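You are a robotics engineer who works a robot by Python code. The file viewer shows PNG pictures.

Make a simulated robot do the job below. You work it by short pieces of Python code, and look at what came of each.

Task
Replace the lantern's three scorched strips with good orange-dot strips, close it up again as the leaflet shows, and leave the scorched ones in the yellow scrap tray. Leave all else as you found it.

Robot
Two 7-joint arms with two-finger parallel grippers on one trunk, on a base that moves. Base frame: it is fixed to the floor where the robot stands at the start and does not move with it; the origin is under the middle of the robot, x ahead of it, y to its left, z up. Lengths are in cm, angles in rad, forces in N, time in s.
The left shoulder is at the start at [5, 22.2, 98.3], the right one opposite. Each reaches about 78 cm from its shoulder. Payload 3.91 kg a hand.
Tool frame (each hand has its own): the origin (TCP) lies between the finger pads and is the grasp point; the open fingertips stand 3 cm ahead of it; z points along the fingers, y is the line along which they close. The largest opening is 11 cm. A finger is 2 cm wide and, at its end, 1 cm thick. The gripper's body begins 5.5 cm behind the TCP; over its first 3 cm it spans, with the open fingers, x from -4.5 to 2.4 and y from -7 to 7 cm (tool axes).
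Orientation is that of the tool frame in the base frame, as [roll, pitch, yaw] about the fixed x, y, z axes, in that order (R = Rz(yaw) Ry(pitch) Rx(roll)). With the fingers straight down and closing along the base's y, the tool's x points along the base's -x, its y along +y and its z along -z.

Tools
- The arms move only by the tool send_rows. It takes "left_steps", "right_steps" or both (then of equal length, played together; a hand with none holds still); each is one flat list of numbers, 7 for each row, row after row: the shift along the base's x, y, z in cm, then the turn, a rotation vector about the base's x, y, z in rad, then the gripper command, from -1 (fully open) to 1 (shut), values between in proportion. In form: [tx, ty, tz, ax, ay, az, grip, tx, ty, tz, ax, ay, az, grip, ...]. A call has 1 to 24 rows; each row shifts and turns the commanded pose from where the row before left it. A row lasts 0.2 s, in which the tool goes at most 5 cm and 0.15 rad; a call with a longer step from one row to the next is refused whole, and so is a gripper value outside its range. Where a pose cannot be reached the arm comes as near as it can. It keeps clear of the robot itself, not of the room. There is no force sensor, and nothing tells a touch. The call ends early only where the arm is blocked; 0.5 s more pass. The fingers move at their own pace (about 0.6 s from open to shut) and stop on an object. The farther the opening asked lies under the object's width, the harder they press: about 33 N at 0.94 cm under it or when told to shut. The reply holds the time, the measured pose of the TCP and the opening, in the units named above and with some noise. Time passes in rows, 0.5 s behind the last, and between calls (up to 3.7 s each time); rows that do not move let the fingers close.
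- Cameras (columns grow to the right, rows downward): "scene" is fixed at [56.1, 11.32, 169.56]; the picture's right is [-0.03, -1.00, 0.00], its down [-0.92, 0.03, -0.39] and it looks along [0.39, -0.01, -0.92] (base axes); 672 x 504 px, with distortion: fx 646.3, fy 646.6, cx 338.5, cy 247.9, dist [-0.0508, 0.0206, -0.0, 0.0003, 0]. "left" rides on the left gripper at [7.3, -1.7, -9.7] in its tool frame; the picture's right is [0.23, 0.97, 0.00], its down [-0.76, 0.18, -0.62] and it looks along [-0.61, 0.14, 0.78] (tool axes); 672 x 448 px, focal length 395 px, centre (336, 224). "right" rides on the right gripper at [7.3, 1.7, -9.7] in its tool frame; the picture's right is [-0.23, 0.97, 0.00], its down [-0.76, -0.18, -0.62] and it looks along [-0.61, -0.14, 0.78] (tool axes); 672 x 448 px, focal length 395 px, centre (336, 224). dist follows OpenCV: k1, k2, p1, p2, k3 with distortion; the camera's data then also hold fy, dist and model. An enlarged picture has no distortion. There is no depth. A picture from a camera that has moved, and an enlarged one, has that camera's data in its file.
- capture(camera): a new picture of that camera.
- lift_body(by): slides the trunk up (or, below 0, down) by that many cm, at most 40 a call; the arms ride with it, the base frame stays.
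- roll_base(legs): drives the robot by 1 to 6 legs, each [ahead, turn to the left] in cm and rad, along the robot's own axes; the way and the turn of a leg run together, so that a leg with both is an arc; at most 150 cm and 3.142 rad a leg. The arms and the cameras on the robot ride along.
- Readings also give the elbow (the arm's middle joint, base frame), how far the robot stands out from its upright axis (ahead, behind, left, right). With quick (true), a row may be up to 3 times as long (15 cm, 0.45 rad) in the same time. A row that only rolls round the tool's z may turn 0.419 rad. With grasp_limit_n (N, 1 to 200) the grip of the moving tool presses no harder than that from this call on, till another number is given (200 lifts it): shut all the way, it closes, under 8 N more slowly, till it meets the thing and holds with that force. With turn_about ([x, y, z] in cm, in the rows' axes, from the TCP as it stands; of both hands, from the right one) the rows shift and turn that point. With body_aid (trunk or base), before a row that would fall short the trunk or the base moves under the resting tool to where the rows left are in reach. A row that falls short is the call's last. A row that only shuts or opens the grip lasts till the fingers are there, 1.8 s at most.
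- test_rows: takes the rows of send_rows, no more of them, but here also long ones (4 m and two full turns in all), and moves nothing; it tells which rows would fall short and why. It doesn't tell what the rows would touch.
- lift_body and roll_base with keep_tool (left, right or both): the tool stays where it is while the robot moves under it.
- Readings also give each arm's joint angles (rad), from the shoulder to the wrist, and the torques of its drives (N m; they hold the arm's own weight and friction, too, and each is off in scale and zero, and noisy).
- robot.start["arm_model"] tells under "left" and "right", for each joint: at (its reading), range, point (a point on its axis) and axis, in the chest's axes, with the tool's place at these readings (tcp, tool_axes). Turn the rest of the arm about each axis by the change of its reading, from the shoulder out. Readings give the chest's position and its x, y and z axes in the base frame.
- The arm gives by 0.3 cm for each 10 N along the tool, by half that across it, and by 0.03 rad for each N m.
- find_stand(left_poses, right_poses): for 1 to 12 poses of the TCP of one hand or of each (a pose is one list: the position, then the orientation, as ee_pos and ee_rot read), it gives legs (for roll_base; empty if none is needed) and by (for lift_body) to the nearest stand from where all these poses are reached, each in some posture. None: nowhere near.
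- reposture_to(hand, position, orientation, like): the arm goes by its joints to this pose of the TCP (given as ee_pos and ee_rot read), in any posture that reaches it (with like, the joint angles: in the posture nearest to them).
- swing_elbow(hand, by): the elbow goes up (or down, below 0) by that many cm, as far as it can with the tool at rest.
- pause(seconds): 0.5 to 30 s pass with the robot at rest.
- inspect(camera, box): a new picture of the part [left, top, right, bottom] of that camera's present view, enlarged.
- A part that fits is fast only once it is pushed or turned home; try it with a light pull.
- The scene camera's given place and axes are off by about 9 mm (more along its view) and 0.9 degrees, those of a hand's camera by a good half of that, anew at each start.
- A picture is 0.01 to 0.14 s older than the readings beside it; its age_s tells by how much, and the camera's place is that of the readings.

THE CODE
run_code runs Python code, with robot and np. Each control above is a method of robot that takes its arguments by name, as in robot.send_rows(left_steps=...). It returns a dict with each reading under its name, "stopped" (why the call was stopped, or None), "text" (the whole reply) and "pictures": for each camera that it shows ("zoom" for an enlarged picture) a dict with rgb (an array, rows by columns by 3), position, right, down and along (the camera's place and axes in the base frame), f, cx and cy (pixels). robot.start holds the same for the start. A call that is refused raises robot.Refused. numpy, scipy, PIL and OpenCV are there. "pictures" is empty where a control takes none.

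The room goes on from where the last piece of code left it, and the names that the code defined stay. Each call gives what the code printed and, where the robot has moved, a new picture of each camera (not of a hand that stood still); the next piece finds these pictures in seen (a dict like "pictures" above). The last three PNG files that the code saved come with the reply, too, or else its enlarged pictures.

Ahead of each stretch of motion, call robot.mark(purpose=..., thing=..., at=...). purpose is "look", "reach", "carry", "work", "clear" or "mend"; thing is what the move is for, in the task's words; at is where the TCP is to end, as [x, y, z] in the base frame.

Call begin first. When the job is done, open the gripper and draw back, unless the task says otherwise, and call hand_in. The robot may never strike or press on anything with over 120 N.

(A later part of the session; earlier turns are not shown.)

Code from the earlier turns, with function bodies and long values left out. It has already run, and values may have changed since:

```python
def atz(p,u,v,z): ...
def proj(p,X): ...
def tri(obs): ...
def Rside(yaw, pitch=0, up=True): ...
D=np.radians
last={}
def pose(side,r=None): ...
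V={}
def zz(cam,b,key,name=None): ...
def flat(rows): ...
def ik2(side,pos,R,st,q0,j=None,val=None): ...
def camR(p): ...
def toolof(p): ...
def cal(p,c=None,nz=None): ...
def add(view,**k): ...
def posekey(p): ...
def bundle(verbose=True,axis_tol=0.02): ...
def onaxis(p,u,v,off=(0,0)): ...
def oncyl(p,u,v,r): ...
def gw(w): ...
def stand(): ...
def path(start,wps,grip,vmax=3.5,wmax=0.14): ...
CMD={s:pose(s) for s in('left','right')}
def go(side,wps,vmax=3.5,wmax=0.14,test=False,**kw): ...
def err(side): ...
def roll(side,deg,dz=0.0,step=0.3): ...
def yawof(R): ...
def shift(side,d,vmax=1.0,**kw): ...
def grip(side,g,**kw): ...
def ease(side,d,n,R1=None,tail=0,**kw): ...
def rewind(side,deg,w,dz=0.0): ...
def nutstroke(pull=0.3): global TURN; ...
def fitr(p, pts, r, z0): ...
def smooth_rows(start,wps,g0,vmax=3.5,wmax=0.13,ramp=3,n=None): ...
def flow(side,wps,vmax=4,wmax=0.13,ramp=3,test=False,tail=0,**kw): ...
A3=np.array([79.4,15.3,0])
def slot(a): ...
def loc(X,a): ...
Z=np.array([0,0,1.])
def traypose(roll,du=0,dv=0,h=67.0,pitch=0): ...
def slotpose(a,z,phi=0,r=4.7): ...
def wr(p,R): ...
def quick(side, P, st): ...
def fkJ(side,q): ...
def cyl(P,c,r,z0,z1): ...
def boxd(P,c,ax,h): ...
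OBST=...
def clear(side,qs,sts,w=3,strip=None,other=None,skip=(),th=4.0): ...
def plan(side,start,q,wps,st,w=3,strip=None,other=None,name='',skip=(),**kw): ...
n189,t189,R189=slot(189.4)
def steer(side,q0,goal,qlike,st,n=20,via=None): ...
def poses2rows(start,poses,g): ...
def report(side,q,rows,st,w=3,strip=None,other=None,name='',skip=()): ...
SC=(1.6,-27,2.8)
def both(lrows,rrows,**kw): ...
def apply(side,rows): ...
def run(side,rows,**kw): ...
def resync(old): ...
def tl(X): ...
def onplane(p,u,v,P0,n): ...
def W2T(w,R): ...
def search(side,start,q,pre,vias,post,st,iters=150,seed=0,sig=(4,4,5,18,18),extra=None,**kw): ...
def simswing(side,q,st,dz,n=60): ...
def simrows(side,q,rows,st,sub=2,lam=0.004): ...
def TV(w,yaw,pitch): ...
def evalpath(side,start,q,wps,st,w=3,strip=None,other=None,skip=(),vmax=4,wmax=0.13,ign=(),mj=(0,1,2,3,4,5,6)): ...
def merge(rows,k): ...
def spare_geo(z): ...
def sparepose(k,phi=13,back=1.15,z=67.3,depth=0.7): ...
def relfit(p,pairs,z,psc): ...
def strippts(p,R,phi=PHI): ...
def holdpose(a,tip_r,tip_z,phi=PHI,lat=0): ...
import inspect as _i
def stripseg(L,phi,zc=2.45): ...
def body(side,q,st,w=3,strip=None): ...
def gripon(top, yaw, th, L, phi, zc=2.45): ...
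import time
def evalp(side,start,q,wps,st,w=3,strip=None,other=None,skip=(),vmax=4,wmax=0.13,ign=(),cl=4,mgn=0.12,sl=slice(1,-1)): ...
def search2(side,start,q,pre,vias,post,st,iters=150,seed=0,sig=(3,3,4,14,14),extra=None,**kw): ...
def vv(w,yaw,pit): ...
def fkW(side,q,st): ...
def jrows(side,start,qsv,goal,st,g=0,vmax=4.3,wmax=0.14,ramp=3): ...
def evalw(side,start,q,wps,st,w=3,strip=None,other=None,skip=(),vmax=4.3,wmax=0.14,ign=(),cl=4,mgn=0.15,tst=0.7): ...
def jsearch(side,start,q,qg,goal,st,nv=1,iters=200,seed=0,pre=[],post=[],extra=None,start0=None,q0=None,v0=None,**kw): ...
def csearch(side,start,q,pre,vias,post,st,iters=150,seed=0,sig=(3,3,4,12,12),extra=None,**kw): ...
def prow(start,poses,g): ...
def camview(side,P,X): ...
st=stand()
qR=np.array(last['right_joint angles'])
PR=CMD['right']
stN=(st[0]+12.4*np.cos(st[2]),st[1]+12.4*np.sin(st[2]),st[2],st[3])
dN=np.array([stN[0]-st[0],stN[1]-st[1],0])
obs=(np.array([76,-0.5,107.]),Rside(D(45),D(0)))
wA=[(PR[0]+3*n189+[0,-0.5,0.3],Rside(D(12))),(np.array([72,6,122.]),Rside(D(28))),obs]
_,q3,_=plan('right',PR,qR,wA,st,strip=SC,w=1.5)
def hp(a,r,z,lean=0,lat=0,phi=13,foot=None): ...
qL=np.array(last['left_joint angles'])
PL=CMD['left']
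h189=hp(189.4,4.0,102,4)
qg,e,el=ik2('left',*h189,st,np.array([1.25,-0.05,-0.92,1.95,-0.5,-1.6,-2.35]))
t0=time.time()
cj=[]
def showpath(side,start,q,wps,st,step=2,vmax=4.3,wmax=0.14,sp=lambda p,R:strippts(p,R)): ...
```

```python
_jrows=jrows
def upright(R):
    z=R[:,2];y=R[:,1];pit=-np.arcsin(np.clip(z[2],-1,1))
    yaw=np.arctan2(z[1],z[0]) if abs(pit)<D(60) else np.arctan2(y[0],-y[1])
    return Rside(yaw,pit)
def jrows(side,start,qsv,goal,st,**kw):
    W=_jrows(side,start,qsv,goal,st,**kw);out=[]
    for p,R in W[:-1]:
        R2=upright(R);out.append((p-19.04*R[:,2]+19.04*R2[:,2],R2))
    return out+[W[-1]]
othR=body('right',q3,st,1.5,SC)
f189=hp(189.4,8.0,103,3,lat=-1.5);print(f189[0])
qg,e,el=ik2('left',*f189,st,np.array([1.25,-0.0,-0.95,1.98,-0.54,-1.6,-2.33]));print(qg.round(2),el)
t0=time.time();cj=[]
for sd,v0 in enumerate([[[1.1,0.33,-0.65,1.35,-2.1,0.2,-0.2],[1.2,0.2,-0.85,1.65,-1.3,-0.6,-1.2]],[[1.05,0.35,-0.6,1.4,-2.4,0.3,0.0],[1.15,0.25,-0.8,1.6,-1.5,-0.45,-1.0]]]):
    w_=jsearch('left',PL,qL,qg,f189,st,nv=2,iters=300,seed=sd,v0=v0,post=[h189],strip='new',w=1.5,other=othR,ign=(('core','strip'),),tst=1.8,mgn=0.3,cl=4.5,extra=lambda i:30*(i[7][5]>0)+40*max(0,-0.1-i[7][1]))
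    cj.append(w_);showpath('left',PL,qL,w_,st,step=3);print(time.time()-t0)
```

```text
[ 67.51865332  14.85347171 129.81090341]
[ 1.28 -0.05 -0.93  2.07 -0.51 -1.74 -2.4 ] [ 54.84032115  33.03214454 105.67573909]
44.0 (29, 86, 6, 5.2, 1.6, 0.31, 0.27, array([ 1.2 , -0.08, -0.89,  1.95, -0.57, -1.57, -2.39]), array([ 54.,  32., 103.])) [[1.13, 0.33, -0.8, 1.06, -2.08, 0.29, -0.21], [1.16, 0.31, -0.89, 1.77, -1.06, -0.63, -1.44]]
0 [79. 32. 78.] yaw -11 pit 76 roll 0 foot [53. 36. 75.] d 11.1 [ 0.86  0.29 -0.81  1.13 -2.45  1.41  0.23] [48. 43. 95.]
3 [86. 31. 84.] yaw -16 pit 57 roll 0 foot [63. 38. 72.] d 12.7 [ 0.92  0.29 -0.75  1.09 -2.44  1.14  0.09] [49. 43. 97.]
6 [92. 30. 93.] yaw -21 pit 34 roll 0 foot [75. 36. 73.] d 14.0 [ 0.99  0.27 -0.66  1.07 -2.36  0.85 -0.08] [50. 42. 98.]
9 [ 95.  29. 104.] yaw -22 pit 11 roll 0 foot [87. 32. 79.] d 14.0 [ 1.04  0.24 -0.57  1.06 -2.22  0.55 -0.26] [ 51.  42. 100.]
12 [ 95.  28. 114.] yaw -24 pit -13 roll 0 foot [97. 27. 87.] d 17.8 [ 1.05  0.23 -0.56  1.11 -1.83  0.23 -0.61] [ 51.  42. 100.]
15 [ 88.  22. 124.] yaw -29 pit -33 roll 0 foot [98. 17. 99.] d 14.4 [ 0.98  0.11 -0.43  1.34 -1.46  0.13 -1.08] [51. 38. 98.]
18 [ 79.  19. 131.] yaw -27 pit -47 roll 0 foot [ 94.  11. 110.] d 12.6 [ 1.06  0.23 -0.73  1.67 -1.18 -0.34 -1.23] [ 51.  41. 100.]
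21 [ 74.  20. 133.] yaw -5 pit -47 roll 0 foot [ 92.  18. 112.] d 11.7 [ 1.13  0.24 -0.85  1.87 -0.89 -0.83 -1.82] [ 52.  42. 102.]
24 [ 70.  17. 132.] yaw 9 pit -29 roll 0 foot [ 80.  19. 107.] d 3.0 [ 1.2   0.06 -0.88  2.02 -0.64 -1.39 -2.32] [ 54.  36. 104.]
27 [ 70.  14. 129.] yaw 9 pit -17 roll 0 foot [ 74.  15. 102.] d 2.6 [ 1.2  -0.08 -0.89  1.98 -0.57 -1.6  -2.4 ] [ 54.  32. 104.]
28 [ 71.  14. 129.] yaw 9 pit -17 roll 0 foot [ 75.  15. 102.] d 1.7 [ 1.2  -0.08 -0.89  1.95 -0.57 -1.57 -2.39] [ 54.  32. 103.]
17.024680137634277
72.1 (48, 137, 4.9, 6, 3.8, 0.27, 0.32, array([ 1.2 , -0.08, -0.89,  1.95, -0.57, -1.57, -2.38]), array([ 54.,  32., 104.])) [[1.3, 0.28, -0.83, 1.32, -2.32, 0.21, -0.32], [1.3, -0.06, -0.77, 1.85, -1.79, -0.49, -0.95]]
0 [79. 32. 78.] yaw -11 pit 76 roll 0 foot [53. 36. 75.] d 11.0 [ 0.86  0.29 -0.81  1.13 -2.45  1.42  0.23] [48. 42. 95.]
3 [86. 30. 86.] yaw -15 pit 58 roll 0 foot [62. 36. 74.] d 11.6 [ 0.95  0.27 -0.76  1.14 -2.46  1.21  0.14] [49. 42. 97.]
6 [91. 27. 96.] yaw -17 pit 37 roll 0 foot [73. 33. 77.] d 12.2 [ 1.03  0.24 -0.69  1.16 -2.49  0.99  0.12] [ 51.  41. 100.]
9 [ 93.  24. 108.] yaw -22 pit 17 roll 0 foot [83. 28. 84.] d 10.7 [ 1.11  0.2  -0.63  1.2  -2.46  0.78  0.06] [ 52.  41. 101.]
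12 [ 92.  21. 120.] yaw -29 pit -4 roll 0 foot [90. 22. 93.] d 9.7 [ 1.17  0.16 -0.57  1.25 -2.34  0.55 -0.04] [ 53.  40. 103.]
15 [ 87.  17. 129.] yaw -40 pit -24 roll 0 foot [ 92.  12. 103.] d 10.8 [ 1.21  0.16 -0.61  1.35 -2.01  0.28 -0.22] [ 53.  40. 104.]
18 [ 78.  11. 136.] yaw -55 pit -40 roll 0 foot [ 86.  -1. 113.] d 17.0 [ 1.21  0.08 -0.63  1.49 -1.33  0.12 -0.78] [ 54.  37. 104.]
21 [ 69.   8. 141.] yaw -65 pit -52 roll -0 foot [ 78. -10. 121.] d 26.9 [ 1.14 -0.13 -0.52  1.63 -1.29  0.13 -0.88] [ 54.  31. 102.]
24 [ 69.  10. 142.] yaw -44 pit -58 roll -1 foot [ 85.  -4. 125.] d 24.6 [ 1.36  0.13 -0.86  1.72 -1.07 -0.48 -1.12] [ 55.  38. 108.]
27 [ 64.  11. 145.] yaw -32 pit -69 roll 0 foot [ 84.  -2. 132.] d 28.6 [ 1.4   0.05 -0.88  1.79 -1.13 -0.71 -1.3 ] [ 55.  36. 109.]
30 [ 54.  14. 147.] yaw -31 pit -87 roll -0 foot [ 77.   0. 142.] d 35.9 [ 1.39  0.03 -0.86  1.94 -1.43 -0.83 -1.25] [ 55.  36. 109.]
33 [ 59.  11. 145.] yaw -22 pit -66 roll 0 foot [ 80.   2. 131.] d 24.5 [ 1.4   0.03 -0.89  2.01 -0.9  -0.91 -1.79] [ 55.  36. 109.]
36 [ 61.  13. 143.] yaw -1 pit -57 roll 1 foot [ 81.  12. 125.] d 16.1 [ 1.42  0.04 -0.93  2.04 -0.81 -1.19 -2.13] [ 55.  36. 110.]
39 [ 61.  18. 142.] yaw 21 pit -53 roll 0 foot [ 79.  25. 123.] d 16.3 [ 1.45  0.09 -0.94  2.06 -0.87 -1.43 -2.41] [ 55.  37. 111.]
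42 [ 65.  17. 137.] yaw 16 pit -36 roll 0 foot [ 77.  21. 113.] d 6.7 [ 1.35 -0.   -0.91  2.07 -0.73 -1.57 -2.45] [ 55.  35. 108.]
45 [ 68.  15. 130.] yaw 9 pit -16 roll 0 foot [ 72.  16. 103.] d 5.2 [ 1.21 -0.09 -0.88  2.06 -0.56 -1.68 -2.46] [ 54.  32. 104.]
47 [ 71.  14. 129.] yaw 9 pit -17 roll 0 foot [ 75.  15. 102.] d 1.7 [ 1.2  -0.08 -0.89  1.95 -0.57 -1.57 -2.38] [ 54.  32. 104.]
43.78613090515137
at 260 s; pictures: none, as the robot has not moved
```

```python
mkw=lambda L:[(np.array(a[:3],float),Rside(D(a[3]),D(a[4]))) for a in L]
w1=mkw([(86,31,85,-16,57),(92,30.5,94,-21,34),(95,29.5,104,-22,11),(94.5,28.5,114,-23,-13),(88,25.5,124,-23,-33),(79,24,131,-15,-45),(71.5,23,132,2,-38),(68,20,130.5,8,-23)])
showpath('left',PL,qL,w1,st,step=2,vmax=4.6,wmax=0.145)
rows1=smooth_rows(PL,w1,1,4.6,0.145);print(len(rows1))
for dz in(-2,-1,1,2):
    import io,contextlib
    with contextlib.redirect_stdout(io.StringIO()): qq=simswing('left',qL,st,dz)
    o=simrows('left',qq,rows1,st);qs=np.array([a[0] for a in o]);print(dz,qs[-1].round(2),np.abs(np.diff(qs,axis=0)).max().round(2),round(max(a[4] for a in o),2))
flow('left',w1,4.6,0.145,test=True);
```

```text
0 [79. 32. 78.] yaw -11 pit 76 roll 0 foot [53. 36. 75.] d 11.1 [ 0.86  0.29 -0.81  1.13 -2.45  1.42  0.23] [48. 43. 95.]
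2 [84. 31. 82.] yaw -14 pit 64 roll 0 foot [59. 38. 74.] d 12.1 [ 0.91  0.3  -0.77  1.13 -2.44  1.28  0.15] [48. 43. 97.]
4 [88. 31. 88.] yaw -18 pit 49 roll 0 foot [67. 38. 73.] d 14.2 [ 0.96  0.3  -0.71  1.12 -2.41  1.08  0.03] [49. 43. 98.]
6 [92. 31. 94.] yaw -21 pit 34 roll 0 foot [75. 37. 74.] d 15.2 [ 0.99  0.29 -0.64  1.09 -2.33  0.86 -0.11] [50. 43. 99.]
8 [ 95.  30. 101.] yaw -22 pit 18 roll 0 foot [84. 34. 77.] d 14.6 [ 1.02  0.26 -0.58  1.07 -2.27  0.65 -0.21] [51. 42. 99.]
10 [ 95.  30. 108.] yaw -22 pit 2 roll 0 foot [91. 31. 81.] d 15.2 [ 1.02  0.25 -0.53  1.12 -2.16  0.45 -0.33] [51. 42. 99.]
12 [ 94.  29. 115.] yaw -23 pit -14 roll 0 foot [97. 28. 88.] d 18.6 [ 1.05  0.25 -0.57  1.12 -1.82  0.2  -0.61] [ 51.  42. 100.]
14 [ 90.  27. 122.] yaw -23 pit -28 roll 0 foot [99. 23. 96.] d 16.6 [ 0.98  0.17 -0.43  1.33 -2.    0.13 -0.55] [51. 40. 98.]
16 [ 84.  25. 128.] yaw -19 pit -39 roll -0 foot [ 97.  21. 105.] d 15.2 [ 0.87 -0.1  -0.16  1.59 -2.35  0.25 -0.56] [50. 32. 95.]
18 [ 77.  24. 132.] yaw -10 pit -43 roll 0 foot [ 92.  21. 109.] d 12.2 [ 0.75 -0.4  -0.07  1.88 -2.77  0.4  -0.53] [47. 24. 94.]
20 [ 73.  31. 127.] yaw 0 pit -37 roll -1 foot [ 86.  32. 103.] d 15.4 [ 0.6  -0.4   0.04  2.13 -2.86  0.57 -0.59] [44. 23. 92.]
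22 [ 69.  36. 122.] yaw 3 pit -26 roll -1 foot [78. 37. 96.] d 19.0 [ 0.45 -0.4   0.15  2.35 -2.86  0.82 -0.6 ] [41. 23. 89.]
23 [ 68.  36. 121.] yaw 4 pit -25 roll -1 foot [77. 37. 95.] d 19.5 [ 0.44 -0.4   0.16  2.38 -2.86  0.85 -0.59] [41. 23. 89.]
24
-2 [ 0.44 -0.4   0.16  2.38 -2.86  0.85 -0.59] 0.36 20.0
-1 [ 0.44 -0.4   0.16  2.38 -2.86  0.85 -0.59] 0.33 20.0
1 [ 0.44 -0.4   0.16  2.38 -2.86  0.85 -0.59] 0.26 20.0
2 [ 0.44 -0.4   0.16  2.38 -2.86  0.85 -0.59] 0.23 20.0
24 left hand would fall short: row 20, 21, 22, 23 (row 20: joint 5 at its end (1 is at the shoulder); short by 3.6 cm and 0.14 rad; the last pose is in reach with the trunk moved by 5.0 cm; with body_aid the robot looks for a place from which the rows are in reach)
at 260 s; pictures: scene
```

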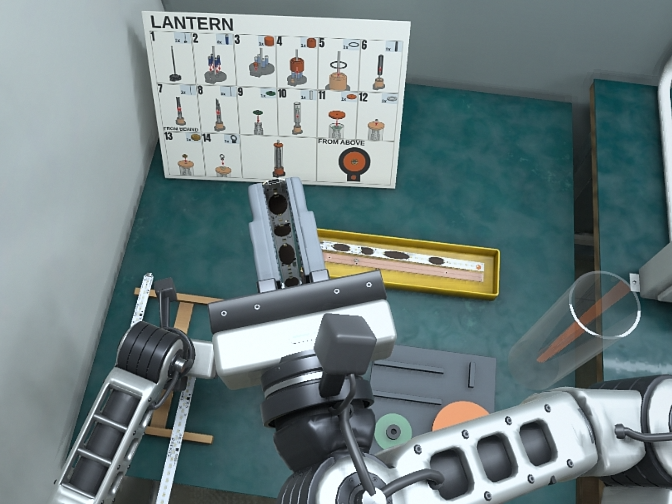

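```python
def qswing(side,q,st,dz):
    with contextlib.redirect_stdout(io.StringIO()): return simswing(side,q,st,dz)
qvar=[qL,qswing('left',qL,st,-1.5),qswing('left',qL,st,2.5)]
endA=(np.array([68.5,19,130.5]),Rside(D(8),D(-21)))
def costA(v):
    w=mkw(v)+[endA];c,i=evalw('left',PL,qL,w,st,strip='new',w=1.5,other=othR,cl=4.5,mgn=0.3,vmax=4.6,wmax=0.145)
    if i is None: return c,i
    rows=smooth_rows(PL,w,1,4.6,0.145);c+=30*(i[7][5]>0)+40*max(0,-0.1-i[7][1])
    for q_ in qvar[1:]:
        o=simrows('left',q_,rows,st);qs=np.array([a[0] for a in o]);c+=min(60,10*max(a[4] for a in o))+25*max(0,np.abs(np.diff(qs,axis=0)).max()-0.3)+20*(qs[-1,5]>0)
    return c,i
rng=np.random.default_rng(0);t0=time.time()
inits=[[(93,30.5,95,-21,30),(94,28,116,-22,-30),(84,27,127,3,-42)],[(92,30.5,95,-18,30),(95,29,114,-15,-25),(86,28,126,8,-40)],[(92,30,96,-24,28),(93,26,116,-30,-22),(82,25,129,-8,-44)],[(92,31,96,-15,28),(95,31,113,-12,-22),(85,30,125,12,-35)]]
res=sorted([(costA(np.array(v,float))+(np.array(v,float),)) for v in inits],key=lambda a:a[0]);print([(round(r[0]),r[1]) for r in res])
c,i,v=res[0]
while time.time()-t0<50:
    v2=v+rng.normal(size=v.shape)*np.array([2.5,2.5,3,7,7])*rng.choice([0.3,0.6,1.2])*(rng.random(v.shape)<0.4);c2,i2=costA(v2)
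    if c2<c: v,c,i=v2,c2,i2
print(c,i,v.round(1));w1=mkw(v)+[endA];showpath('left',PL,qL,w1,st,step=2,vmax=4.6,wmax=0.145)
flow('left',w1,4.6,0.145,test=True);
```

```text
[(141, (24, 78, 3.8, 6, 6, 0.36, 0.51, array([ 1.31,  0.18, -0.93,  2.15, -0.4 , -1.63, -2.28]), array([ 54.,  40., 107.]))), (322, None), (322, None), (322, None)]
53.1820015494011 (26, 78, 4.1, 6, 6, 0.22, 0.41, array([ 1.11, -0.  , -0.76,  2.15, -0.54, -1.5 , -2.53]), array([ 53.,  35., 101.])) [[ 92.4  30.8  97.7 -26.3  26.9]
 [ 92.2  27.2 114.9 -27.9 -35.9]
 [ 85.4  28.7 127.9  -0.9 -42.8]]
0 [79. 32. 78.] yaw -11 pit 76 roll 0 foot [53. 36. 75.] d 11.1 [ 0.86  0.29 -0.81  1.13 -2.44  1.42  0.23] [48. 43. 95.]
2 [84. 32. 83.] yaw -17 pit 65 roll 1 foot [58. 38. 75.] d 12.3 [ 0.92  0.3  -0.76  1.13 -2.42  1.3   0.14] [49. 43. 97.]
4 [89. 31. 89.] yaw -21 pit 50 roll 2 foot [67. 38. 75.] d 14.8 [ 0.99  0.29 -0.69  1.08 -2.36  1.11 -0.02] [50. 43. 98.]
6 [92. 31. 95.] yaw -24 pit 36 roll 1 foot [75. 38. 75.] d 16.1 [ 1.01  0.29 -0.62  1.06 -2.26  0.92 -0.2 ] [50. 43. 99.]
8 [ 92.  31. 100.] yaw -26 pit 21 roll 0 foot [81. 37. 76.] d 15.9 [ 0.96  0.31 -0.54  1.15 -2.15  0.75 -0.33] [49. 44. 98.]
10 [ 92.  30. 104.] yaw -27 pit 5 roll 0 foot [87. 33. 77.] d 13.9 [ 0.9   0.29 -0.47  1.21 -2.03  0.53 -0.48] [48. 43. 97.]
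12 [ 92.  29. 108.] yaw -27 pit -10 roll 0 foot [93. 28. 80.] d 14.3 [ 0.87  0.22 -0.41  1.19 -1.64  0.35 -0.93] [48. 41. 96.]
14 [ 92.  28. 112.] yaw -28 pit -25 roll 0 foot [99. 24. 86.] d 17.1 [ 0.85 -0.01 -0.11  1.1  -1.25  0.47 -1.61] [49. 35. 95.]
16 [ 92.  28. 117.] yaw -24 pit -37 roll -0 foot [104.  23.  93.] d 19.1 [ 0.91 -0.17  0.09  1.06 -1.12  0.52 -1.93] [51. 31. 97.]
18 [ 88.  29. 126.] yaw -9 pit -41 roll -0 foot [103.  27. 103.] d 21.0 [ 0.9  -0.1  -0.13  1.37 -1.32  0.07 -1.72] [51. 32. 96.]
20 [ 83.  29. 129.] yaw 1 pit -38 roll 0 foot [ 96.  29. 106.] d 18.6 [ 0.97  0.2  -0.53  1.67 -0.79 -0.53 -2.02] [50. 40. 98.]
22 [ 76.  25. 130.] yaw 5 pit -29 roll 1 foot [ 85.  25. 105.] d 9.2 [ 1.03  0.19 -0.65  1.98 -0.51 -1.04 -2.33] [51. 40. 99.]
24 [ 69.  20. 131.] yaw 8 pit -22 roll 0 foot [ 75.  21. 104.] d 4.3 [ 1.1   0.02 -0.75  2.14 -0.53 -1.47 -2.52] [ 53.  35. 101.]
25 [ 68.  19. 131.] yaw 8 pit -21 roll 0 foot [ 75.  20. 104.] d 4.6 [ 1.11 -0.   -0.76  2.15 -0.54 -1.5  -2.53] [ 53.  35. 101.]
26 left hand would fall short: row 13 (row 13: the arm would meet the other arm; short by 3.5 cm and 0.052 rad; the last pose is in reach with the trunk moved by 5.0 cm; with body_aid the robot looks for a place from which the rows are in reach)
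at 260 s; pictures: scene
```

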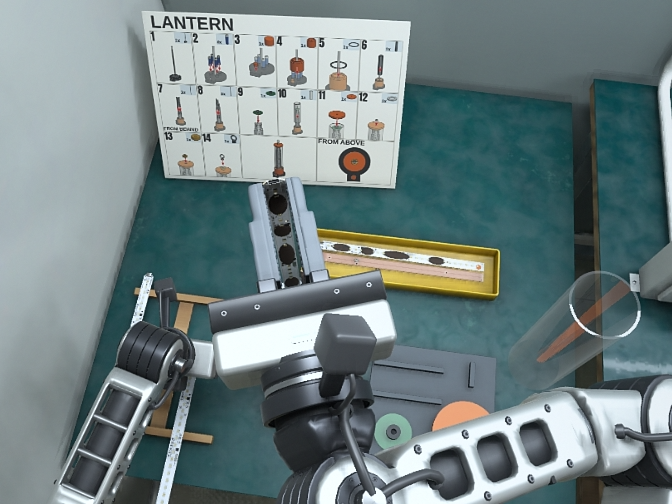

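```python
wl=mkw([(86,31,86,-16,56),(92,30.5,97,-21,27),(93,29.5,108,-23,-5)])
lrows=smooth_rows(PL,wl,1,4.3,0.14);rrows=smooth_rows(CMD['right'],wA,1,4,0.12,n=len(lrows))
print(len(lrows),len(rrows));showpath('left',PL,qL,wl,st,step=3)
report('right',qR,rrows,st,w=1.5,strip=SC)
print(robot.test_rows(left_steps=flat(lrows),right_steps=flat(rrows))['text'])
```

```text
14 14
0 [79. 32. 78.] yaw -11 pit 76 roll 0 foot [53. 36. 75.] d 11.1 [ 0.86  0.29 -0.81  1.13 -2.45  1.42  0.23] [48. 43. 95.]
3 [85. 31. 85.] yaw -16 pit 58 roll 0 foot [62. 38. 74.] d 13.2 [ 0.93  0.31 -0.75  1.16 -2.43  1.22  0.11] [49. 43. 97.]
6 [91. 31. 94.] yaw -20 pit 37 roll 0 foot [73. 37. 74.] d 15.0 [ 0.97  0.31 -0.65  1.16 -2.38  0.93 -0.03] [49. 44. 98.]
9 [ 93.  31. 102.] yaw -22 pit 15 roll 0 foot [83. 34. 77.] d 14.2 [ 0.94  0.32 -0.57  1.22 -2.3   0.63 -0.15] [49. 44. 98.]
12 [ 93.  30. 108.] yaw -23 pit -4 roll 0 foot [91. 31. 81.] d 14.9 [ 0.94  0.31 -0.56  1.22 -2.08  0.32 -0.35] [49. 44. 98.]
13 [ 93.  30. 108.] yaw -23 pit -5 roll 0 foot [92. 30. 81.] d 15.1 [ 0.94  0.32 -0.57  1.22 -2.06  0.3  -0.37] [49. 44. 98.]
 right 14 rows; end q [ 0.78  1.15 -0.87  2.14  0.24 -0.23 -2.1 ] elb [ 45. -36. 104.] miss 0.0 margin 0.16 j 4 row 7 dq 0.17 step 3.2 0.074
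    {('core', 'strip'): (-0.7, 0)}
every row is in reach
at 260 s; pictures: scene
```

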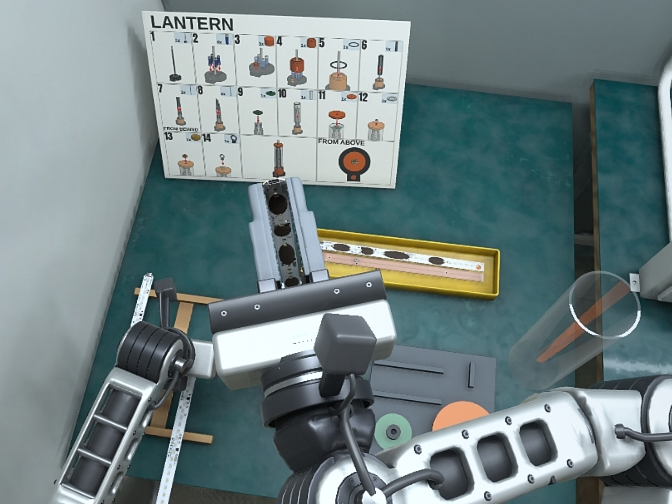

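```python
robot.mark(purpose='carry',thing='good strip toward the front slot; scorched strip aside',at=[93,29.5,108])
both(lrows,rrows);
```

```text
left at [ 92.99  29.91 108.12] err [-0.01  0.41  0.12] [0.03 0.02 0.16] w 1.48 q [0.944, 0.332, -0.588, 1.229, -2.073, 0.286, -0.34] elb [48.71, 44.02, 97.63] tq [16.42, 1.49, 4.13, 5.29, -0.08, -0.82, 0.07]
right at [ 76.05  -0.11 107.28] err [0.05 0.39 0.28] [-0.13  0.31 -0.1 ] w 1.53 q [0.799, 1.152, -0.895, 2.145, 0.222, -0.248, -2.072] elb [45.02, -36.76, 104.56] tq [7.74, 5.66, 4.49, 2.32, -0.2, 0.45, -0.04]
at 263 s; pictures: scene, right, left
```

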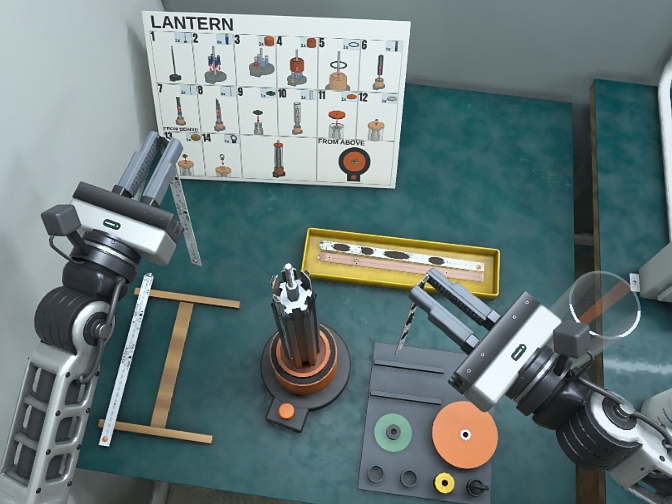

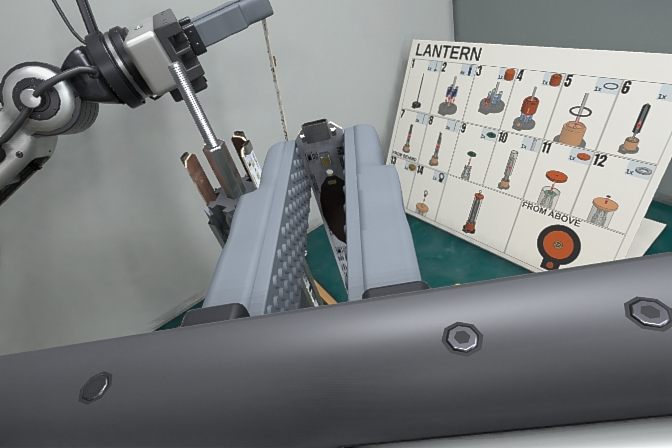

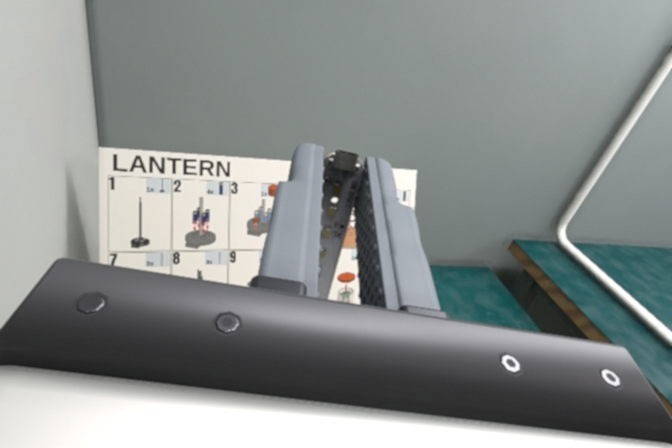

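```python
qL=np.array(last['left_joint angles']);PL=CMD['left'];qR=np.array(last['right_joint angles']);othR=body('right',qR,st,1.5,SC)
f189=hp(189.4,7.5,103,4,lat=-2.5);print(f189[0])
qg,e,el=ik2('left',*f189,st,np.array([1.25,0.05,-0.95,2.05,-0.54,-1.6,-2.33]));print(qg.round(2),el)
t0=time.time();cj=[]
for sd,v0 in enumerate([[[1.02,0.34,-0.65,1.3,-1.9,-0.35,-0.55],[1.15,0.25,-0.8,1.7,-1.1,-0.85,-1.55]],[[1.05,0.35,-0.7,1.35,-1.7,-0.3,-0.7],[1.2,0.25,-0.85,1.7,-1.0,-0.9,-1.65]]]):
    w_=jsearch('left',PL,qL,qg,f189,st,nv=2,iters=350,seed=sd,v0=v0,post=[h189],strip='new',w=1.5,other=othR,ign=(('core','strip'),),tst=3.0,mgn=0.3,cl=4.5,extra=lambda i:30*(i[7][5]>0)+40*max(0,-0.1-i[7][1]))
    cj.append(w_);showpath('left',PL,qL,w_,st,step=2);print(time.time()-t0)
    flow('left',w_,4.3,0.14,test=True);
zz('right',[160,130,280,250],'ro','a.png')
```

```text
[ 67.38755193  15.84537862 129.74059271]
[ 1.27 -0.01 -0.93  2.1  -0.5  -1.73 -2.39] [ 54.75428777  34.25719503 105.52055233]
35.6 (23, 63, 6, 6, 3.5, 0.27, 0.24, array([ 1.12, -0.13, -0.84,  1.96, -0.64, -1.52, -2.47]), array([ 53.,  31., 102.])) [[1.1, 0.38, -0.87, 1.15, -2.23, 0.36, -0.02], [1.2, 0.35, -0.79, 1.52, -0.9, -0.81, -1.85]]
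0 [ 93.  30. 108.] yaw -23 pit -4 roll -0 foot [91. 30. 81.] d 14.9 [ 0.95  0.32 -0.59  1.22 -2.09  0.3  -0.33] [49. 44. 98.]
2 [ 94.  28. 105.] yaw -23 pit 7 roll -0 foot [88. 31. 79.] d 13.1 [ 0.99  0.27 -0.59  1.15 -2.24  0.49 -0.21] [50. 43. 99.]
4 [ 93.  26. 113.] yaw -27 pit -7 roll -0 foot [93. 27. 85.] d 14.7 [ 1.04  0.27 -0.59  1.2  -1.99  0.34 -0.4 ] [ 51.  43. 100.]
6 [ 91.  26. 119.] yaw -28 pit -21 roll 0 foot [97. 23. 93.] d 15.6 [ 1.06  0.28 -0.61  1.26 -1.69  0.14 -0.66] [ 51.  43. 100.]
8 [ 89.  27. 125.] yaw -21 pit -35 roll 0 foot [100.  23. 101.] d 18.5 [ 1.07  0.28 -0.61  1.33 -1.51 -0.09 -0.89] [ 51.  43. 101.]
10 [ 87.  30. 129.] yaw -8 pit -41 roll 0 foot [102.  28. 106.] d 22.4 [ 1.08  0.27 -0.61  1.4  -1.24 -0.32 -1.31] [ 51.  43. 101.]
12 [ 86.  32. 131.] yaw 7 pit -42 roll 0 foot [101.  34. 108.] d 25.1 [ 1.11  0.28 -0.64  1.47 -1.04 -0.58 -1.67] [ 51.  43. 102.]
14 [ 83.  32. 132.] yaw 20 pit -36 roll 0 foot [ 95.  37. 108.] d 23.9 [ 1.14  0.25 -0.67  1.61 -0.84 -0.9  -2.05] [ 52.  42. 102.]
16 [ 78.  26. 132.] yaw 20 pit -28 roll 0 foot [ 87.  29. 106.] d 13.5 [ 1.14  0.12 -0.72  1.81 -0.72 -1.21 -2.32] [ 53.  38. 102.]
18 [ 72.  20. 131.] yaw 15 pit -22 roll 0 foot [ 79.  22. 105.] d 4.3 [ 1.14 -0.01 -0.77  1.98 -0.65 -1.44 -2.47] [ 54.  34. 102.]
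20 [ 68.  16. 129.] yaw 10 pit -17 roll 0 foot [ 72.  16. 103.] d 5.1 [ 1.12 -0.13 -0.83  2.09 -0.63 -1.62 -2.54] [ 53.  31. 102.]
22 [ 71.  14. 129.] yaw 10 pit -17 roll 0 foot [ 75.  15. 102.] d 1.8 [ 1.12 -0.13 -0.84  1.96 -0.64 -1.52 -2.47] [ 53.  31. 102.]
22 [ 71.  14. 129.] yaw 10 pit -17 roll 0 foot [ 75.  15. 102.] d 1.8 [ 1.12 -0.13 -0.84  1.96 -0.64 -1.52 -2.47] [ 53.  31. 102.]
18.486879110336304
23 every row is in reach
27.6 (20, 50, 5.6, 6, 3.0, 0.31, 0.26, array([ 1.17, -0.09, -0.88,  1.96, -0.6 , -1.56, -2.41]), array([ 54.,  32., 103.])) [[1.26, 0.58, -1.17, 1.39, -1.58, -0.23, -0.9], [1.2, 0.43, -0.91, 1.83, -1.13, -0.67, -1.38]]
0 [ 93.  30. 108.] yaw -23 pit -5 roll -0 foot [92. 30. 81.] d 15.1 [ 0.95  0.34 -0.6   1.23 -2.04  0.28 -0.36] [49. 44. 98.]
2 [ 90.  28. 114.] yaw -30 pit -14 roll 0 foot [93. 26. 87.] d 14.4 [ 1.    0.39 -0.66  1.32 -1.63  0.2  -0.64] [49. 46. 99.]
4 [ 87.  26. 120.] yaw -31 pit -29 roll 0 foot [95. 21. 95.] d 12.2 [ 0.91  0.28 -0.5   1.46 -1.44  0.13 -0.95] [49. 43. 97.]
6 [ 82.  23. 127.] yaw -30 pit -41 roll 0 foot [ 94.  16. 104.] d 11.5 [ 0.95  0.28 -0.56  1.61 -1.45 -0.07 -0.92] [49. 43. 98.]
8 [ 76.  23. 133.] yaw -26 pit -52 roll 0 foot [ 93.  14. 113.] d 12.9 [ 1.03  0.32 -0.66  1.76 -1.23 -0.34 -1.16] [ 50.  44. 100.]
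10 [ 73.  22. 135.] yaw -12 pit -55 roll 0 foot [ 92.  18. 117.] d 14.4 [ 1.09  0.3  -0.75  1.89 -1.05 -0.64 -1.57] [ 51.  43. 101.]
12 [ 71.  21. 135.] yaw 2 pit -50 roll 0 foot [ 89.  22. 115.] d 12.5 [ 1.14  0.25 -0.82  1.98 -0.89 -0.95 -1.98] [ 52.  42. 102.]
14 [ 69.  20. 134.] yaw 9 pit -37 roll 0 foot [ 82.  22. 110.] d 6.5 [ 1.17  0.13 -0.85  2.07 -0.71 -1.28 -2.3 ] [ 53.  38. 103.]
16 [ 68.  17. 131.] yaw 10 pit -22 roll 0 foot [ 74.  18. 104.] d 3.8 [ 1.18 -0.03 -0.85  2.11 -0.6  -1.58 -2.47] [ 54.  34. 103.]
18 [ 70.  15. 129.] yaw 10 pit -17 roll 0 foot [ 75.  15. 102.] d 2.5 [ 1.17 -0.09 -0.88  1.99 -0.6  -1.58 -2.43] [ 54.  32. 103.]
19 [ 71.  14. 129.] yaw 10 pit -17 roll 0 foot [ 75.  15. 102.] d 1.8 [ 1.17 -0.09 -0.88  1.96 -0.6  -1.56 -2.41] [ 54.  32. 103.]
34.54213762283325
20 every row is in reach
at 263 s; pictures: scene, a.png
```

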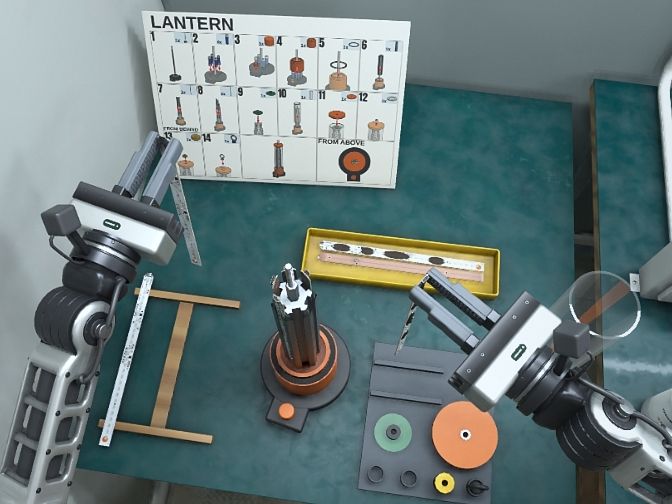

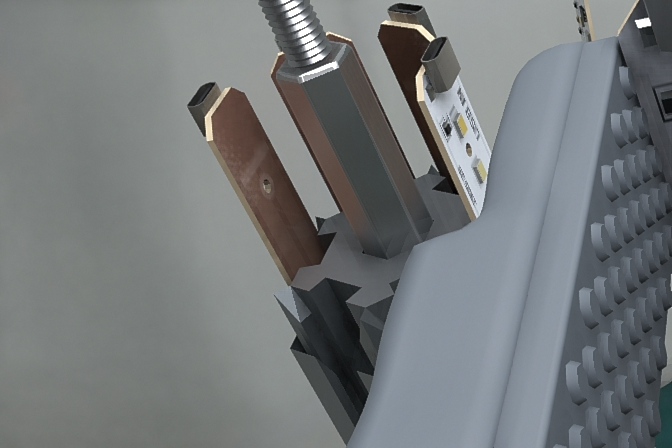

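```python
s=zz('scene',[170,230,230,280],'sf','a.png');r_=zz('right',[230,0,330,150],'rf','b.png')
a_,b_=strippts(*pose('left'));print(b_,proj(cal(s),b_))
print([proj(cal(r_),a_+(b_-a_)*k).round(0) for k in (0.05,0.2,0.4,0.5)])
```

```text
[91.70107214 30.46550215 81.07827961] [309.17397842 343.1655195 ]
[array([282.,  32.]), array([309., 169.]), array([340., 328.]), array([353., 399.])]
at 263 s; pictures: a.png, b.png
```

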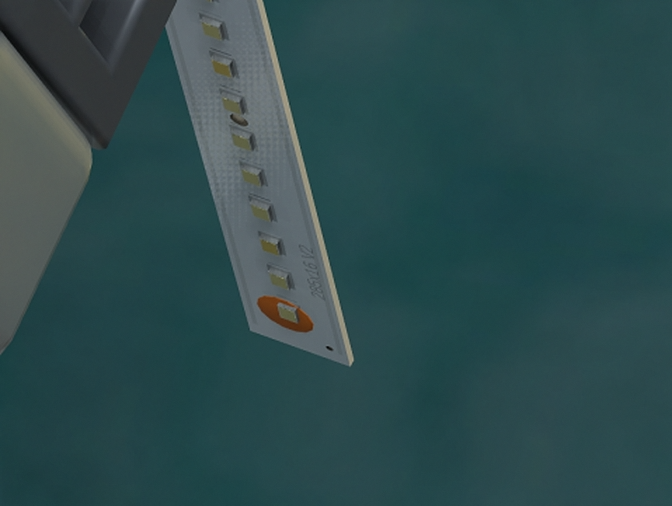

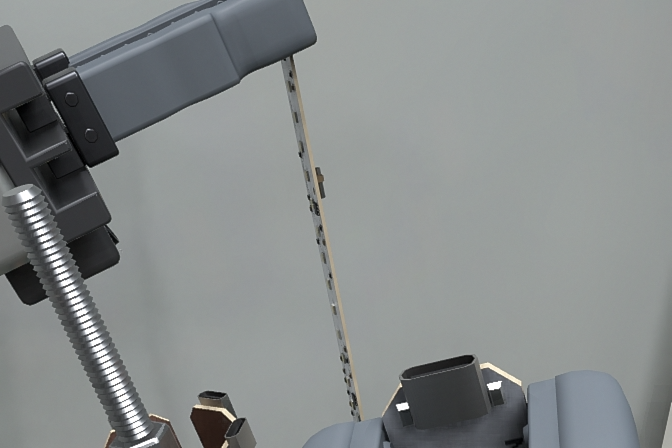

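```python
robot.mark(purpose='carry',thing='good orange-dot strip to the front slot',at=[round(float(x),1) for x in h189[0]])
flow('left',cj[1],4.0,0.13)
s=zz('scene',[270,280,330,340],'sf','a.png');r_=zz('right',[140,140,260,240],'rf','b.png')
a_,b_=strippts(*pose('left'));print(loc(b_,189.4),proj(cal(s),b_),proj(cal(r_),b_))
```

```text
left at [ 71.08  14.13 128.95] err [-0.17  0.18  0.21] [-0.19  0.02 -0.05] w 1.48 q [1.154, -0.106, -0.867, 1.957, -0.611, -1.543, -2.423] elb [53.94, 31.34, 102.67] tq [12.75, -1.23, 4.08, 2.56, -0.72, 0.69, 0.02]
[  4.16  -0.11 102.21] [323.28108433 402.07684754] [226.9485167  322.98788264]
at 268 s; pictures: scene, right, left, a.png, b.png
```

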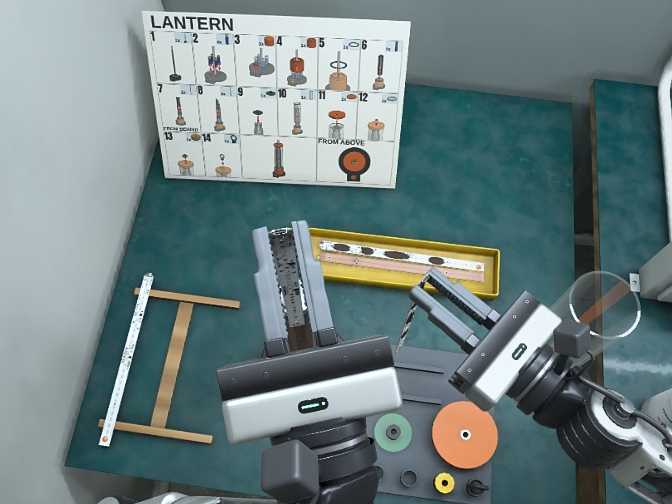

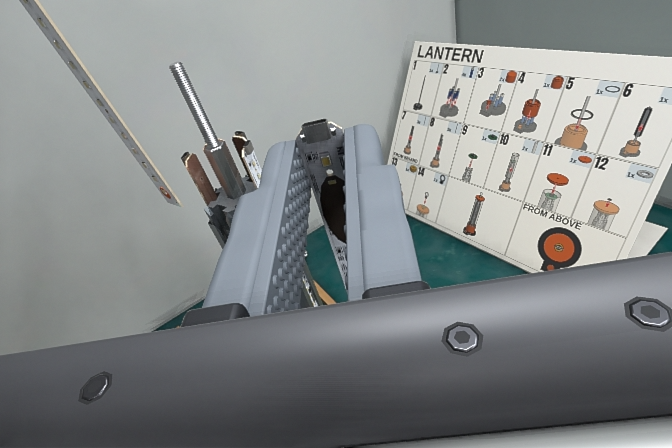

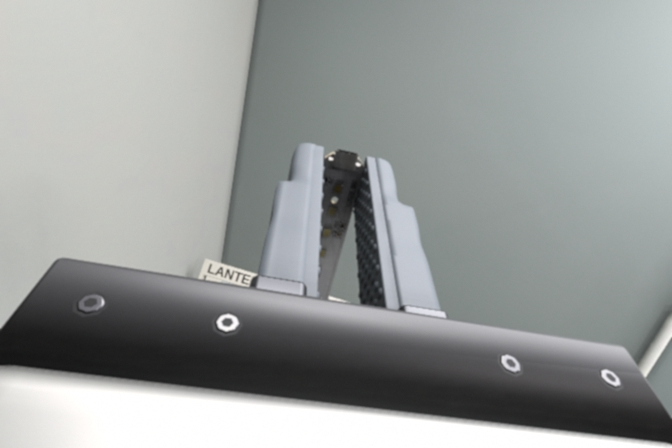

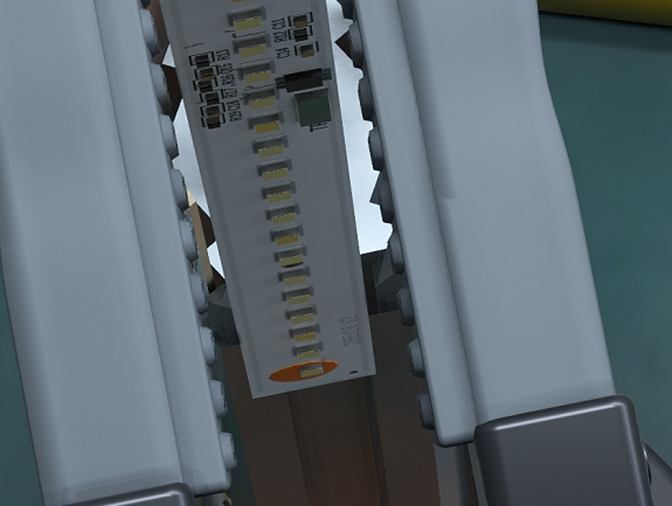

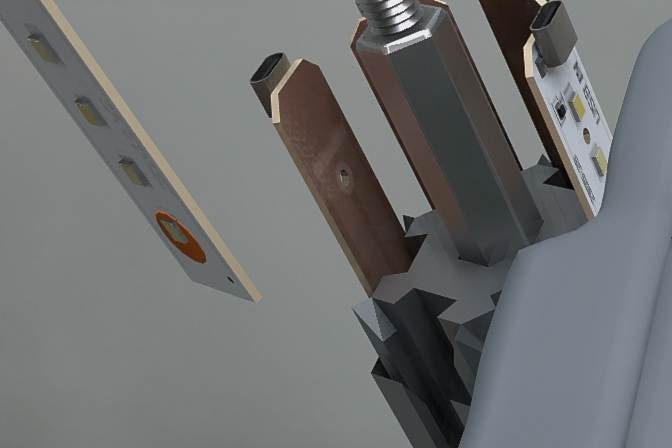

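```python
ps_=cal(V['sf']);pr_=cal(V['rf']);p0=cal(V['s189b'])
for nm,a,b in [('L',(191,281),(253,397)),('R',(255,302),(375,374))]:
    X,er=tri([(pr_,*a),(ps_,*b)]);print(nm,loc(X,189.4),er)
for nm,a,b,ang in [('usb129',(269,68),(214,336),129.4),('usb309',(547,13),(411,175),309.4)]:
    X,er=tri([(pr_,*a),(p0,*b)]);print(nm,loc(X,ang),er,loc(atz(p0,*b,104.08),ang),proj(pr_,atz(p0,*b,104.08)).round(0))
for nm,a in [('notchL',(413,288)),('notchLb',(420,292)),('notchR',(439,318)),('backwallL',(372,296)),('backwallR',(462,325))]:
    print(nm,loc(atz(pr_,*a,100.67),189.4))
for r__,l in [(1.85,-0.52),(1.85,0.52),(1.85,-0.9),(1.85,0.9),(2.3,-0.8),(2.3,0.8)]:
    X=A3+r__*n189+l*t189+100.67*Z;print(r__,l,proj(pr_,X).round(0),proj(ps_,X).round(0))
```

```text
L [  4.    -0.97 102.57] [0.03, 0.03]
R [  4.     0.6  102.59] [0.04, 0.04]
usb129 [  2.17  -0.07 104.08] [0.01, 0.01] [  2.18  -0.06 104.08] [267.  69.]
usb309 [  2.22   0.09 104.13] [0.05, 0.05] [  2.19   0.07 104.08] [543.  20.]
notchL [  1.36  -0.4  100.67]
notchLb [  1.4   -0.19 100.67]
notchR [  1.76   0.69 100.67]
backwallL [  1.75  -0.95 100.67]
backwallR [  1.75   1.22 100.67]
1.85 -0.52 [384. 305.] [268. 274.]
1.85 0.52 [427. 319.] [346. 259.]
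1.85 -0.9 [369. 301.] [239. 280.]
1.85 0.9 [443. 325.] [374. 254.]
2.3 -0.8 [350. 320.] [253. 311.]
2.3 0.8 [416. 342.] [373. 287.]
at 268 s; pictures: none, as the robot has not moved
```

```python
robot.mark(purpose='carry',thing='good orange-dot strip into the front slot',at=[75.5,14.7,104.7])
ease('left',-1.83*n189+0.185*t189-1.5*Z,5)
s=zz('scene',[275,280,325,330],'sf','a.png');r_=zz('right',[175,170,255,235],'rf','b.png')
```

```text
left at [ 73.07  14.24 127.67] err [-0.01  0.17  0.43] [-0.22  0.02  0.06] w 1.48 q [1.126, -0.08, -0.878, 1.911, -0.623, -1.48, -2.37] elb [53.44, 31.98, 101.84] tq [12.89, -2.15, 3.8, 2.55, -0.74, 0.69, 0.04]
at 269 s; pictures: scene, right, left, a.png, b.png
```

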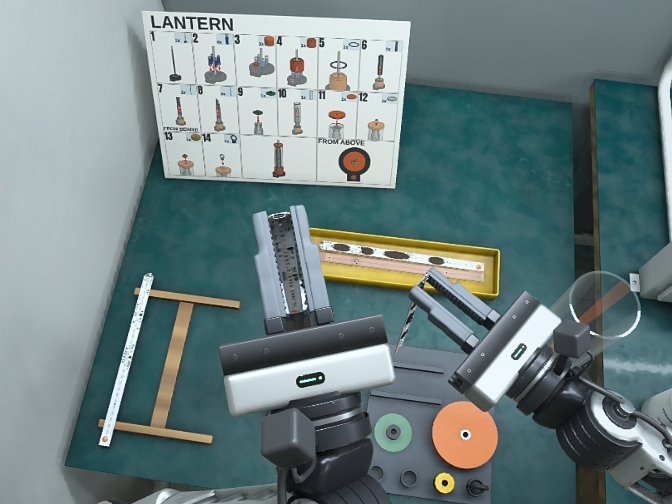

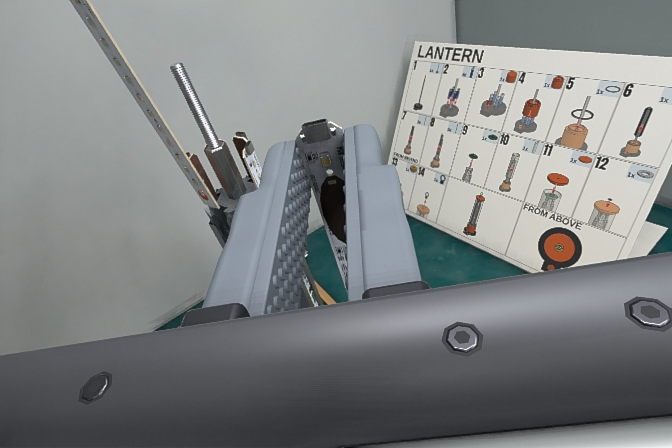

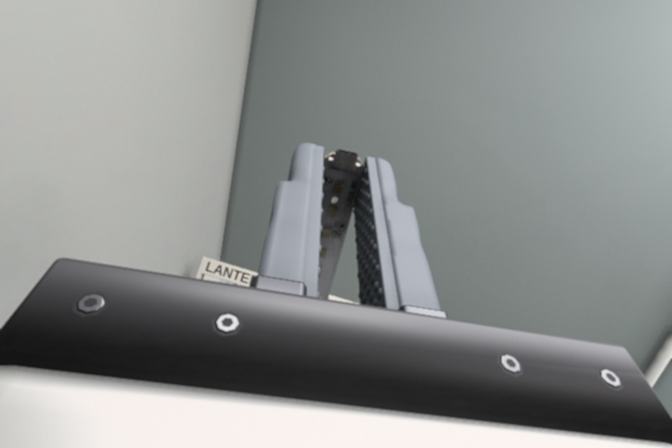

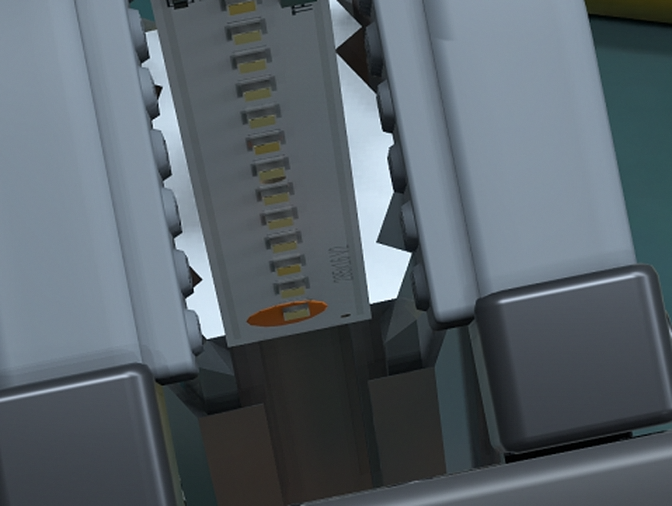

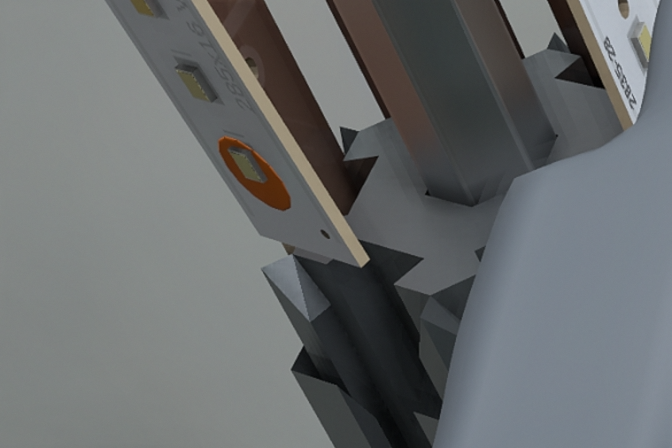

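```python
ps_=cal(V['sf']);pr_=cal(V['rf']);F=[]
for nm,a,b in [('L',(262,236),(228,347)),('R',(361,267),(371,319))]:
    X,er=tri([(pr_,*a),(ps_,*b)]);print(nm,loc(X,189.4),er);F.append(X)
for nm,b,z in [('lipL',(263,403),99.44),('lipR',(368,380),99.44),('lipLo',(200,417),99.44),('lipRo',(436,367),99.44),('wallL',(226,337),100.67),('wallR',(372,304),100.67)]:
    print(nm,loc(atz(ps_,*b,z),189.4))
print(loc(strippts(*pose('left'))[1],189.4))
```

```text
L [  2.05  -0.82 101.06] [0.06, 0.06]
R [  2.06   0.77 101.08] [0.06, 0.06]
lipL [ 2.31 -0.58 99.44]
lipR [ 2.28  0.61 99.44]
lipLo [ 2.33 -1.29 99.44]
lipRo [ 2.29  1.38 99.44]
wallL [  1.88  -0.84 100.67]
wallR [  1.82   0.8  100.67]
[  2.18   0.11 100.93]
at 269 s; pictures: none, as the robot has not moved
```

```python
p,R=CMD['left'];foot=np.mean(F,axis=0);ft=R.T@(foot-p);print(ft)
R1=Rside(D(9.4),-D(13.7));f1=foot+0.07*n189+0.04*t189-3.0*Z
ease('left',f1-R1@ft-p,7,R1=R1)
r_=zz('right',[175,170,255,250],'rf','b.png');zz('left',[250,110,420,230],'l6','a.png');print(loc(strippts(*pose('left'))[0],189.4))
```

```text
[-26.30742     -0.21138575  -3.46976926]
left at [ 74.61  14.71 124.67] err [0.09 0.45 0.22] [-0.13  0.05  0.02] w 1.48 q [1.08, -0.061, -0.885, 1.894, -0.607, -1.464, -2.342] elb [52.95, 32.53, 100.89] tq [12.36, -2.43, 3.86, 2.95, -0.64, 0.51, 0.06]
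[  2.45  -0.2  126.27]
at 271 s; pictures: scene, right, left, b.png, a.png
```

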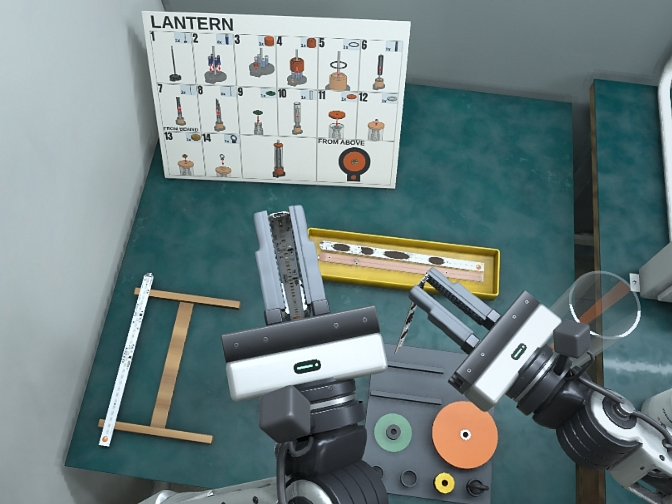

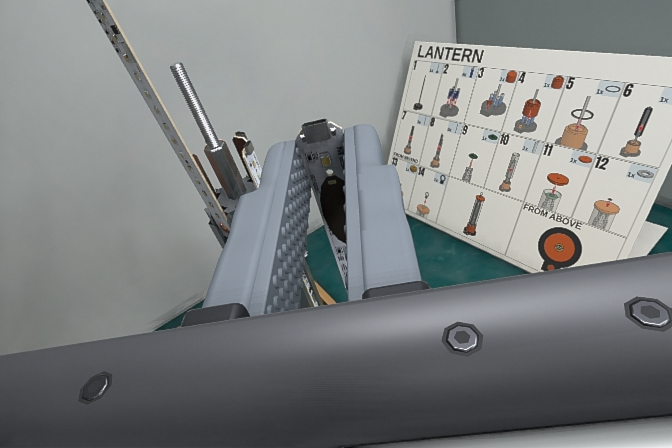

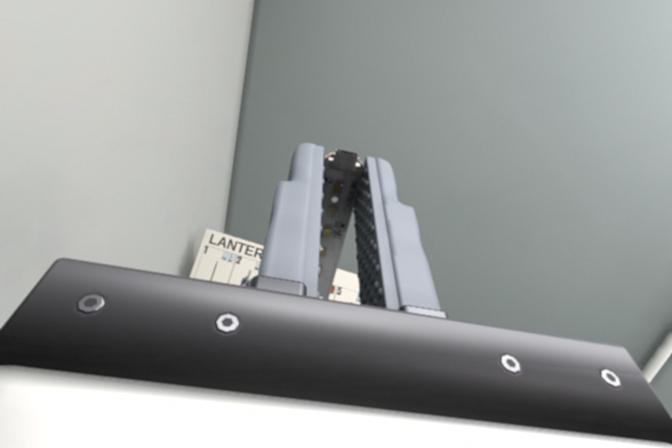

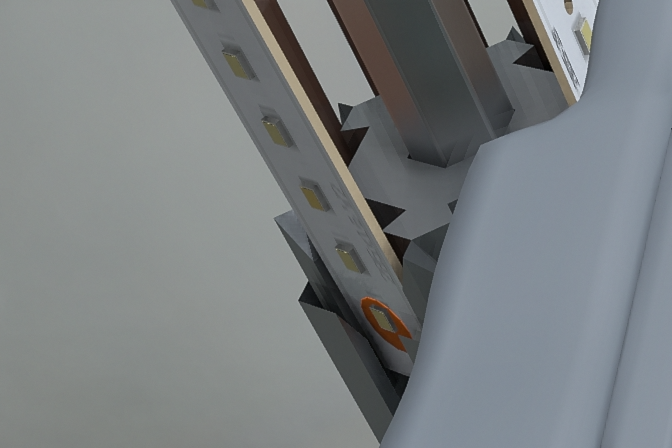

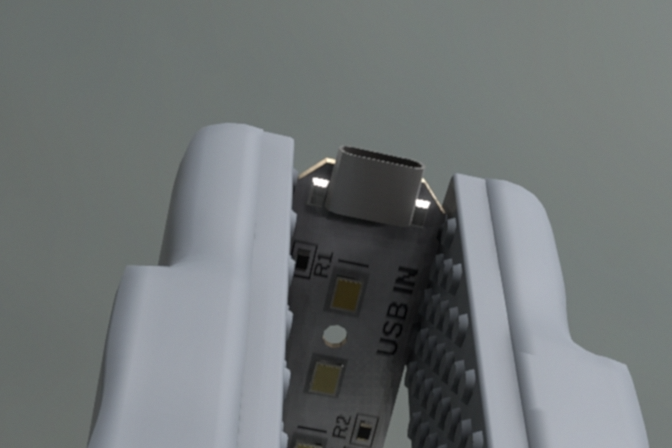

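```python
s=zz('scene',[258,195,302,235],'st','a.png');r_=zz('right',[70,0,190,110],'rt','b.png')
```

```text
at 271 s; pictures: a.png, b.png
```

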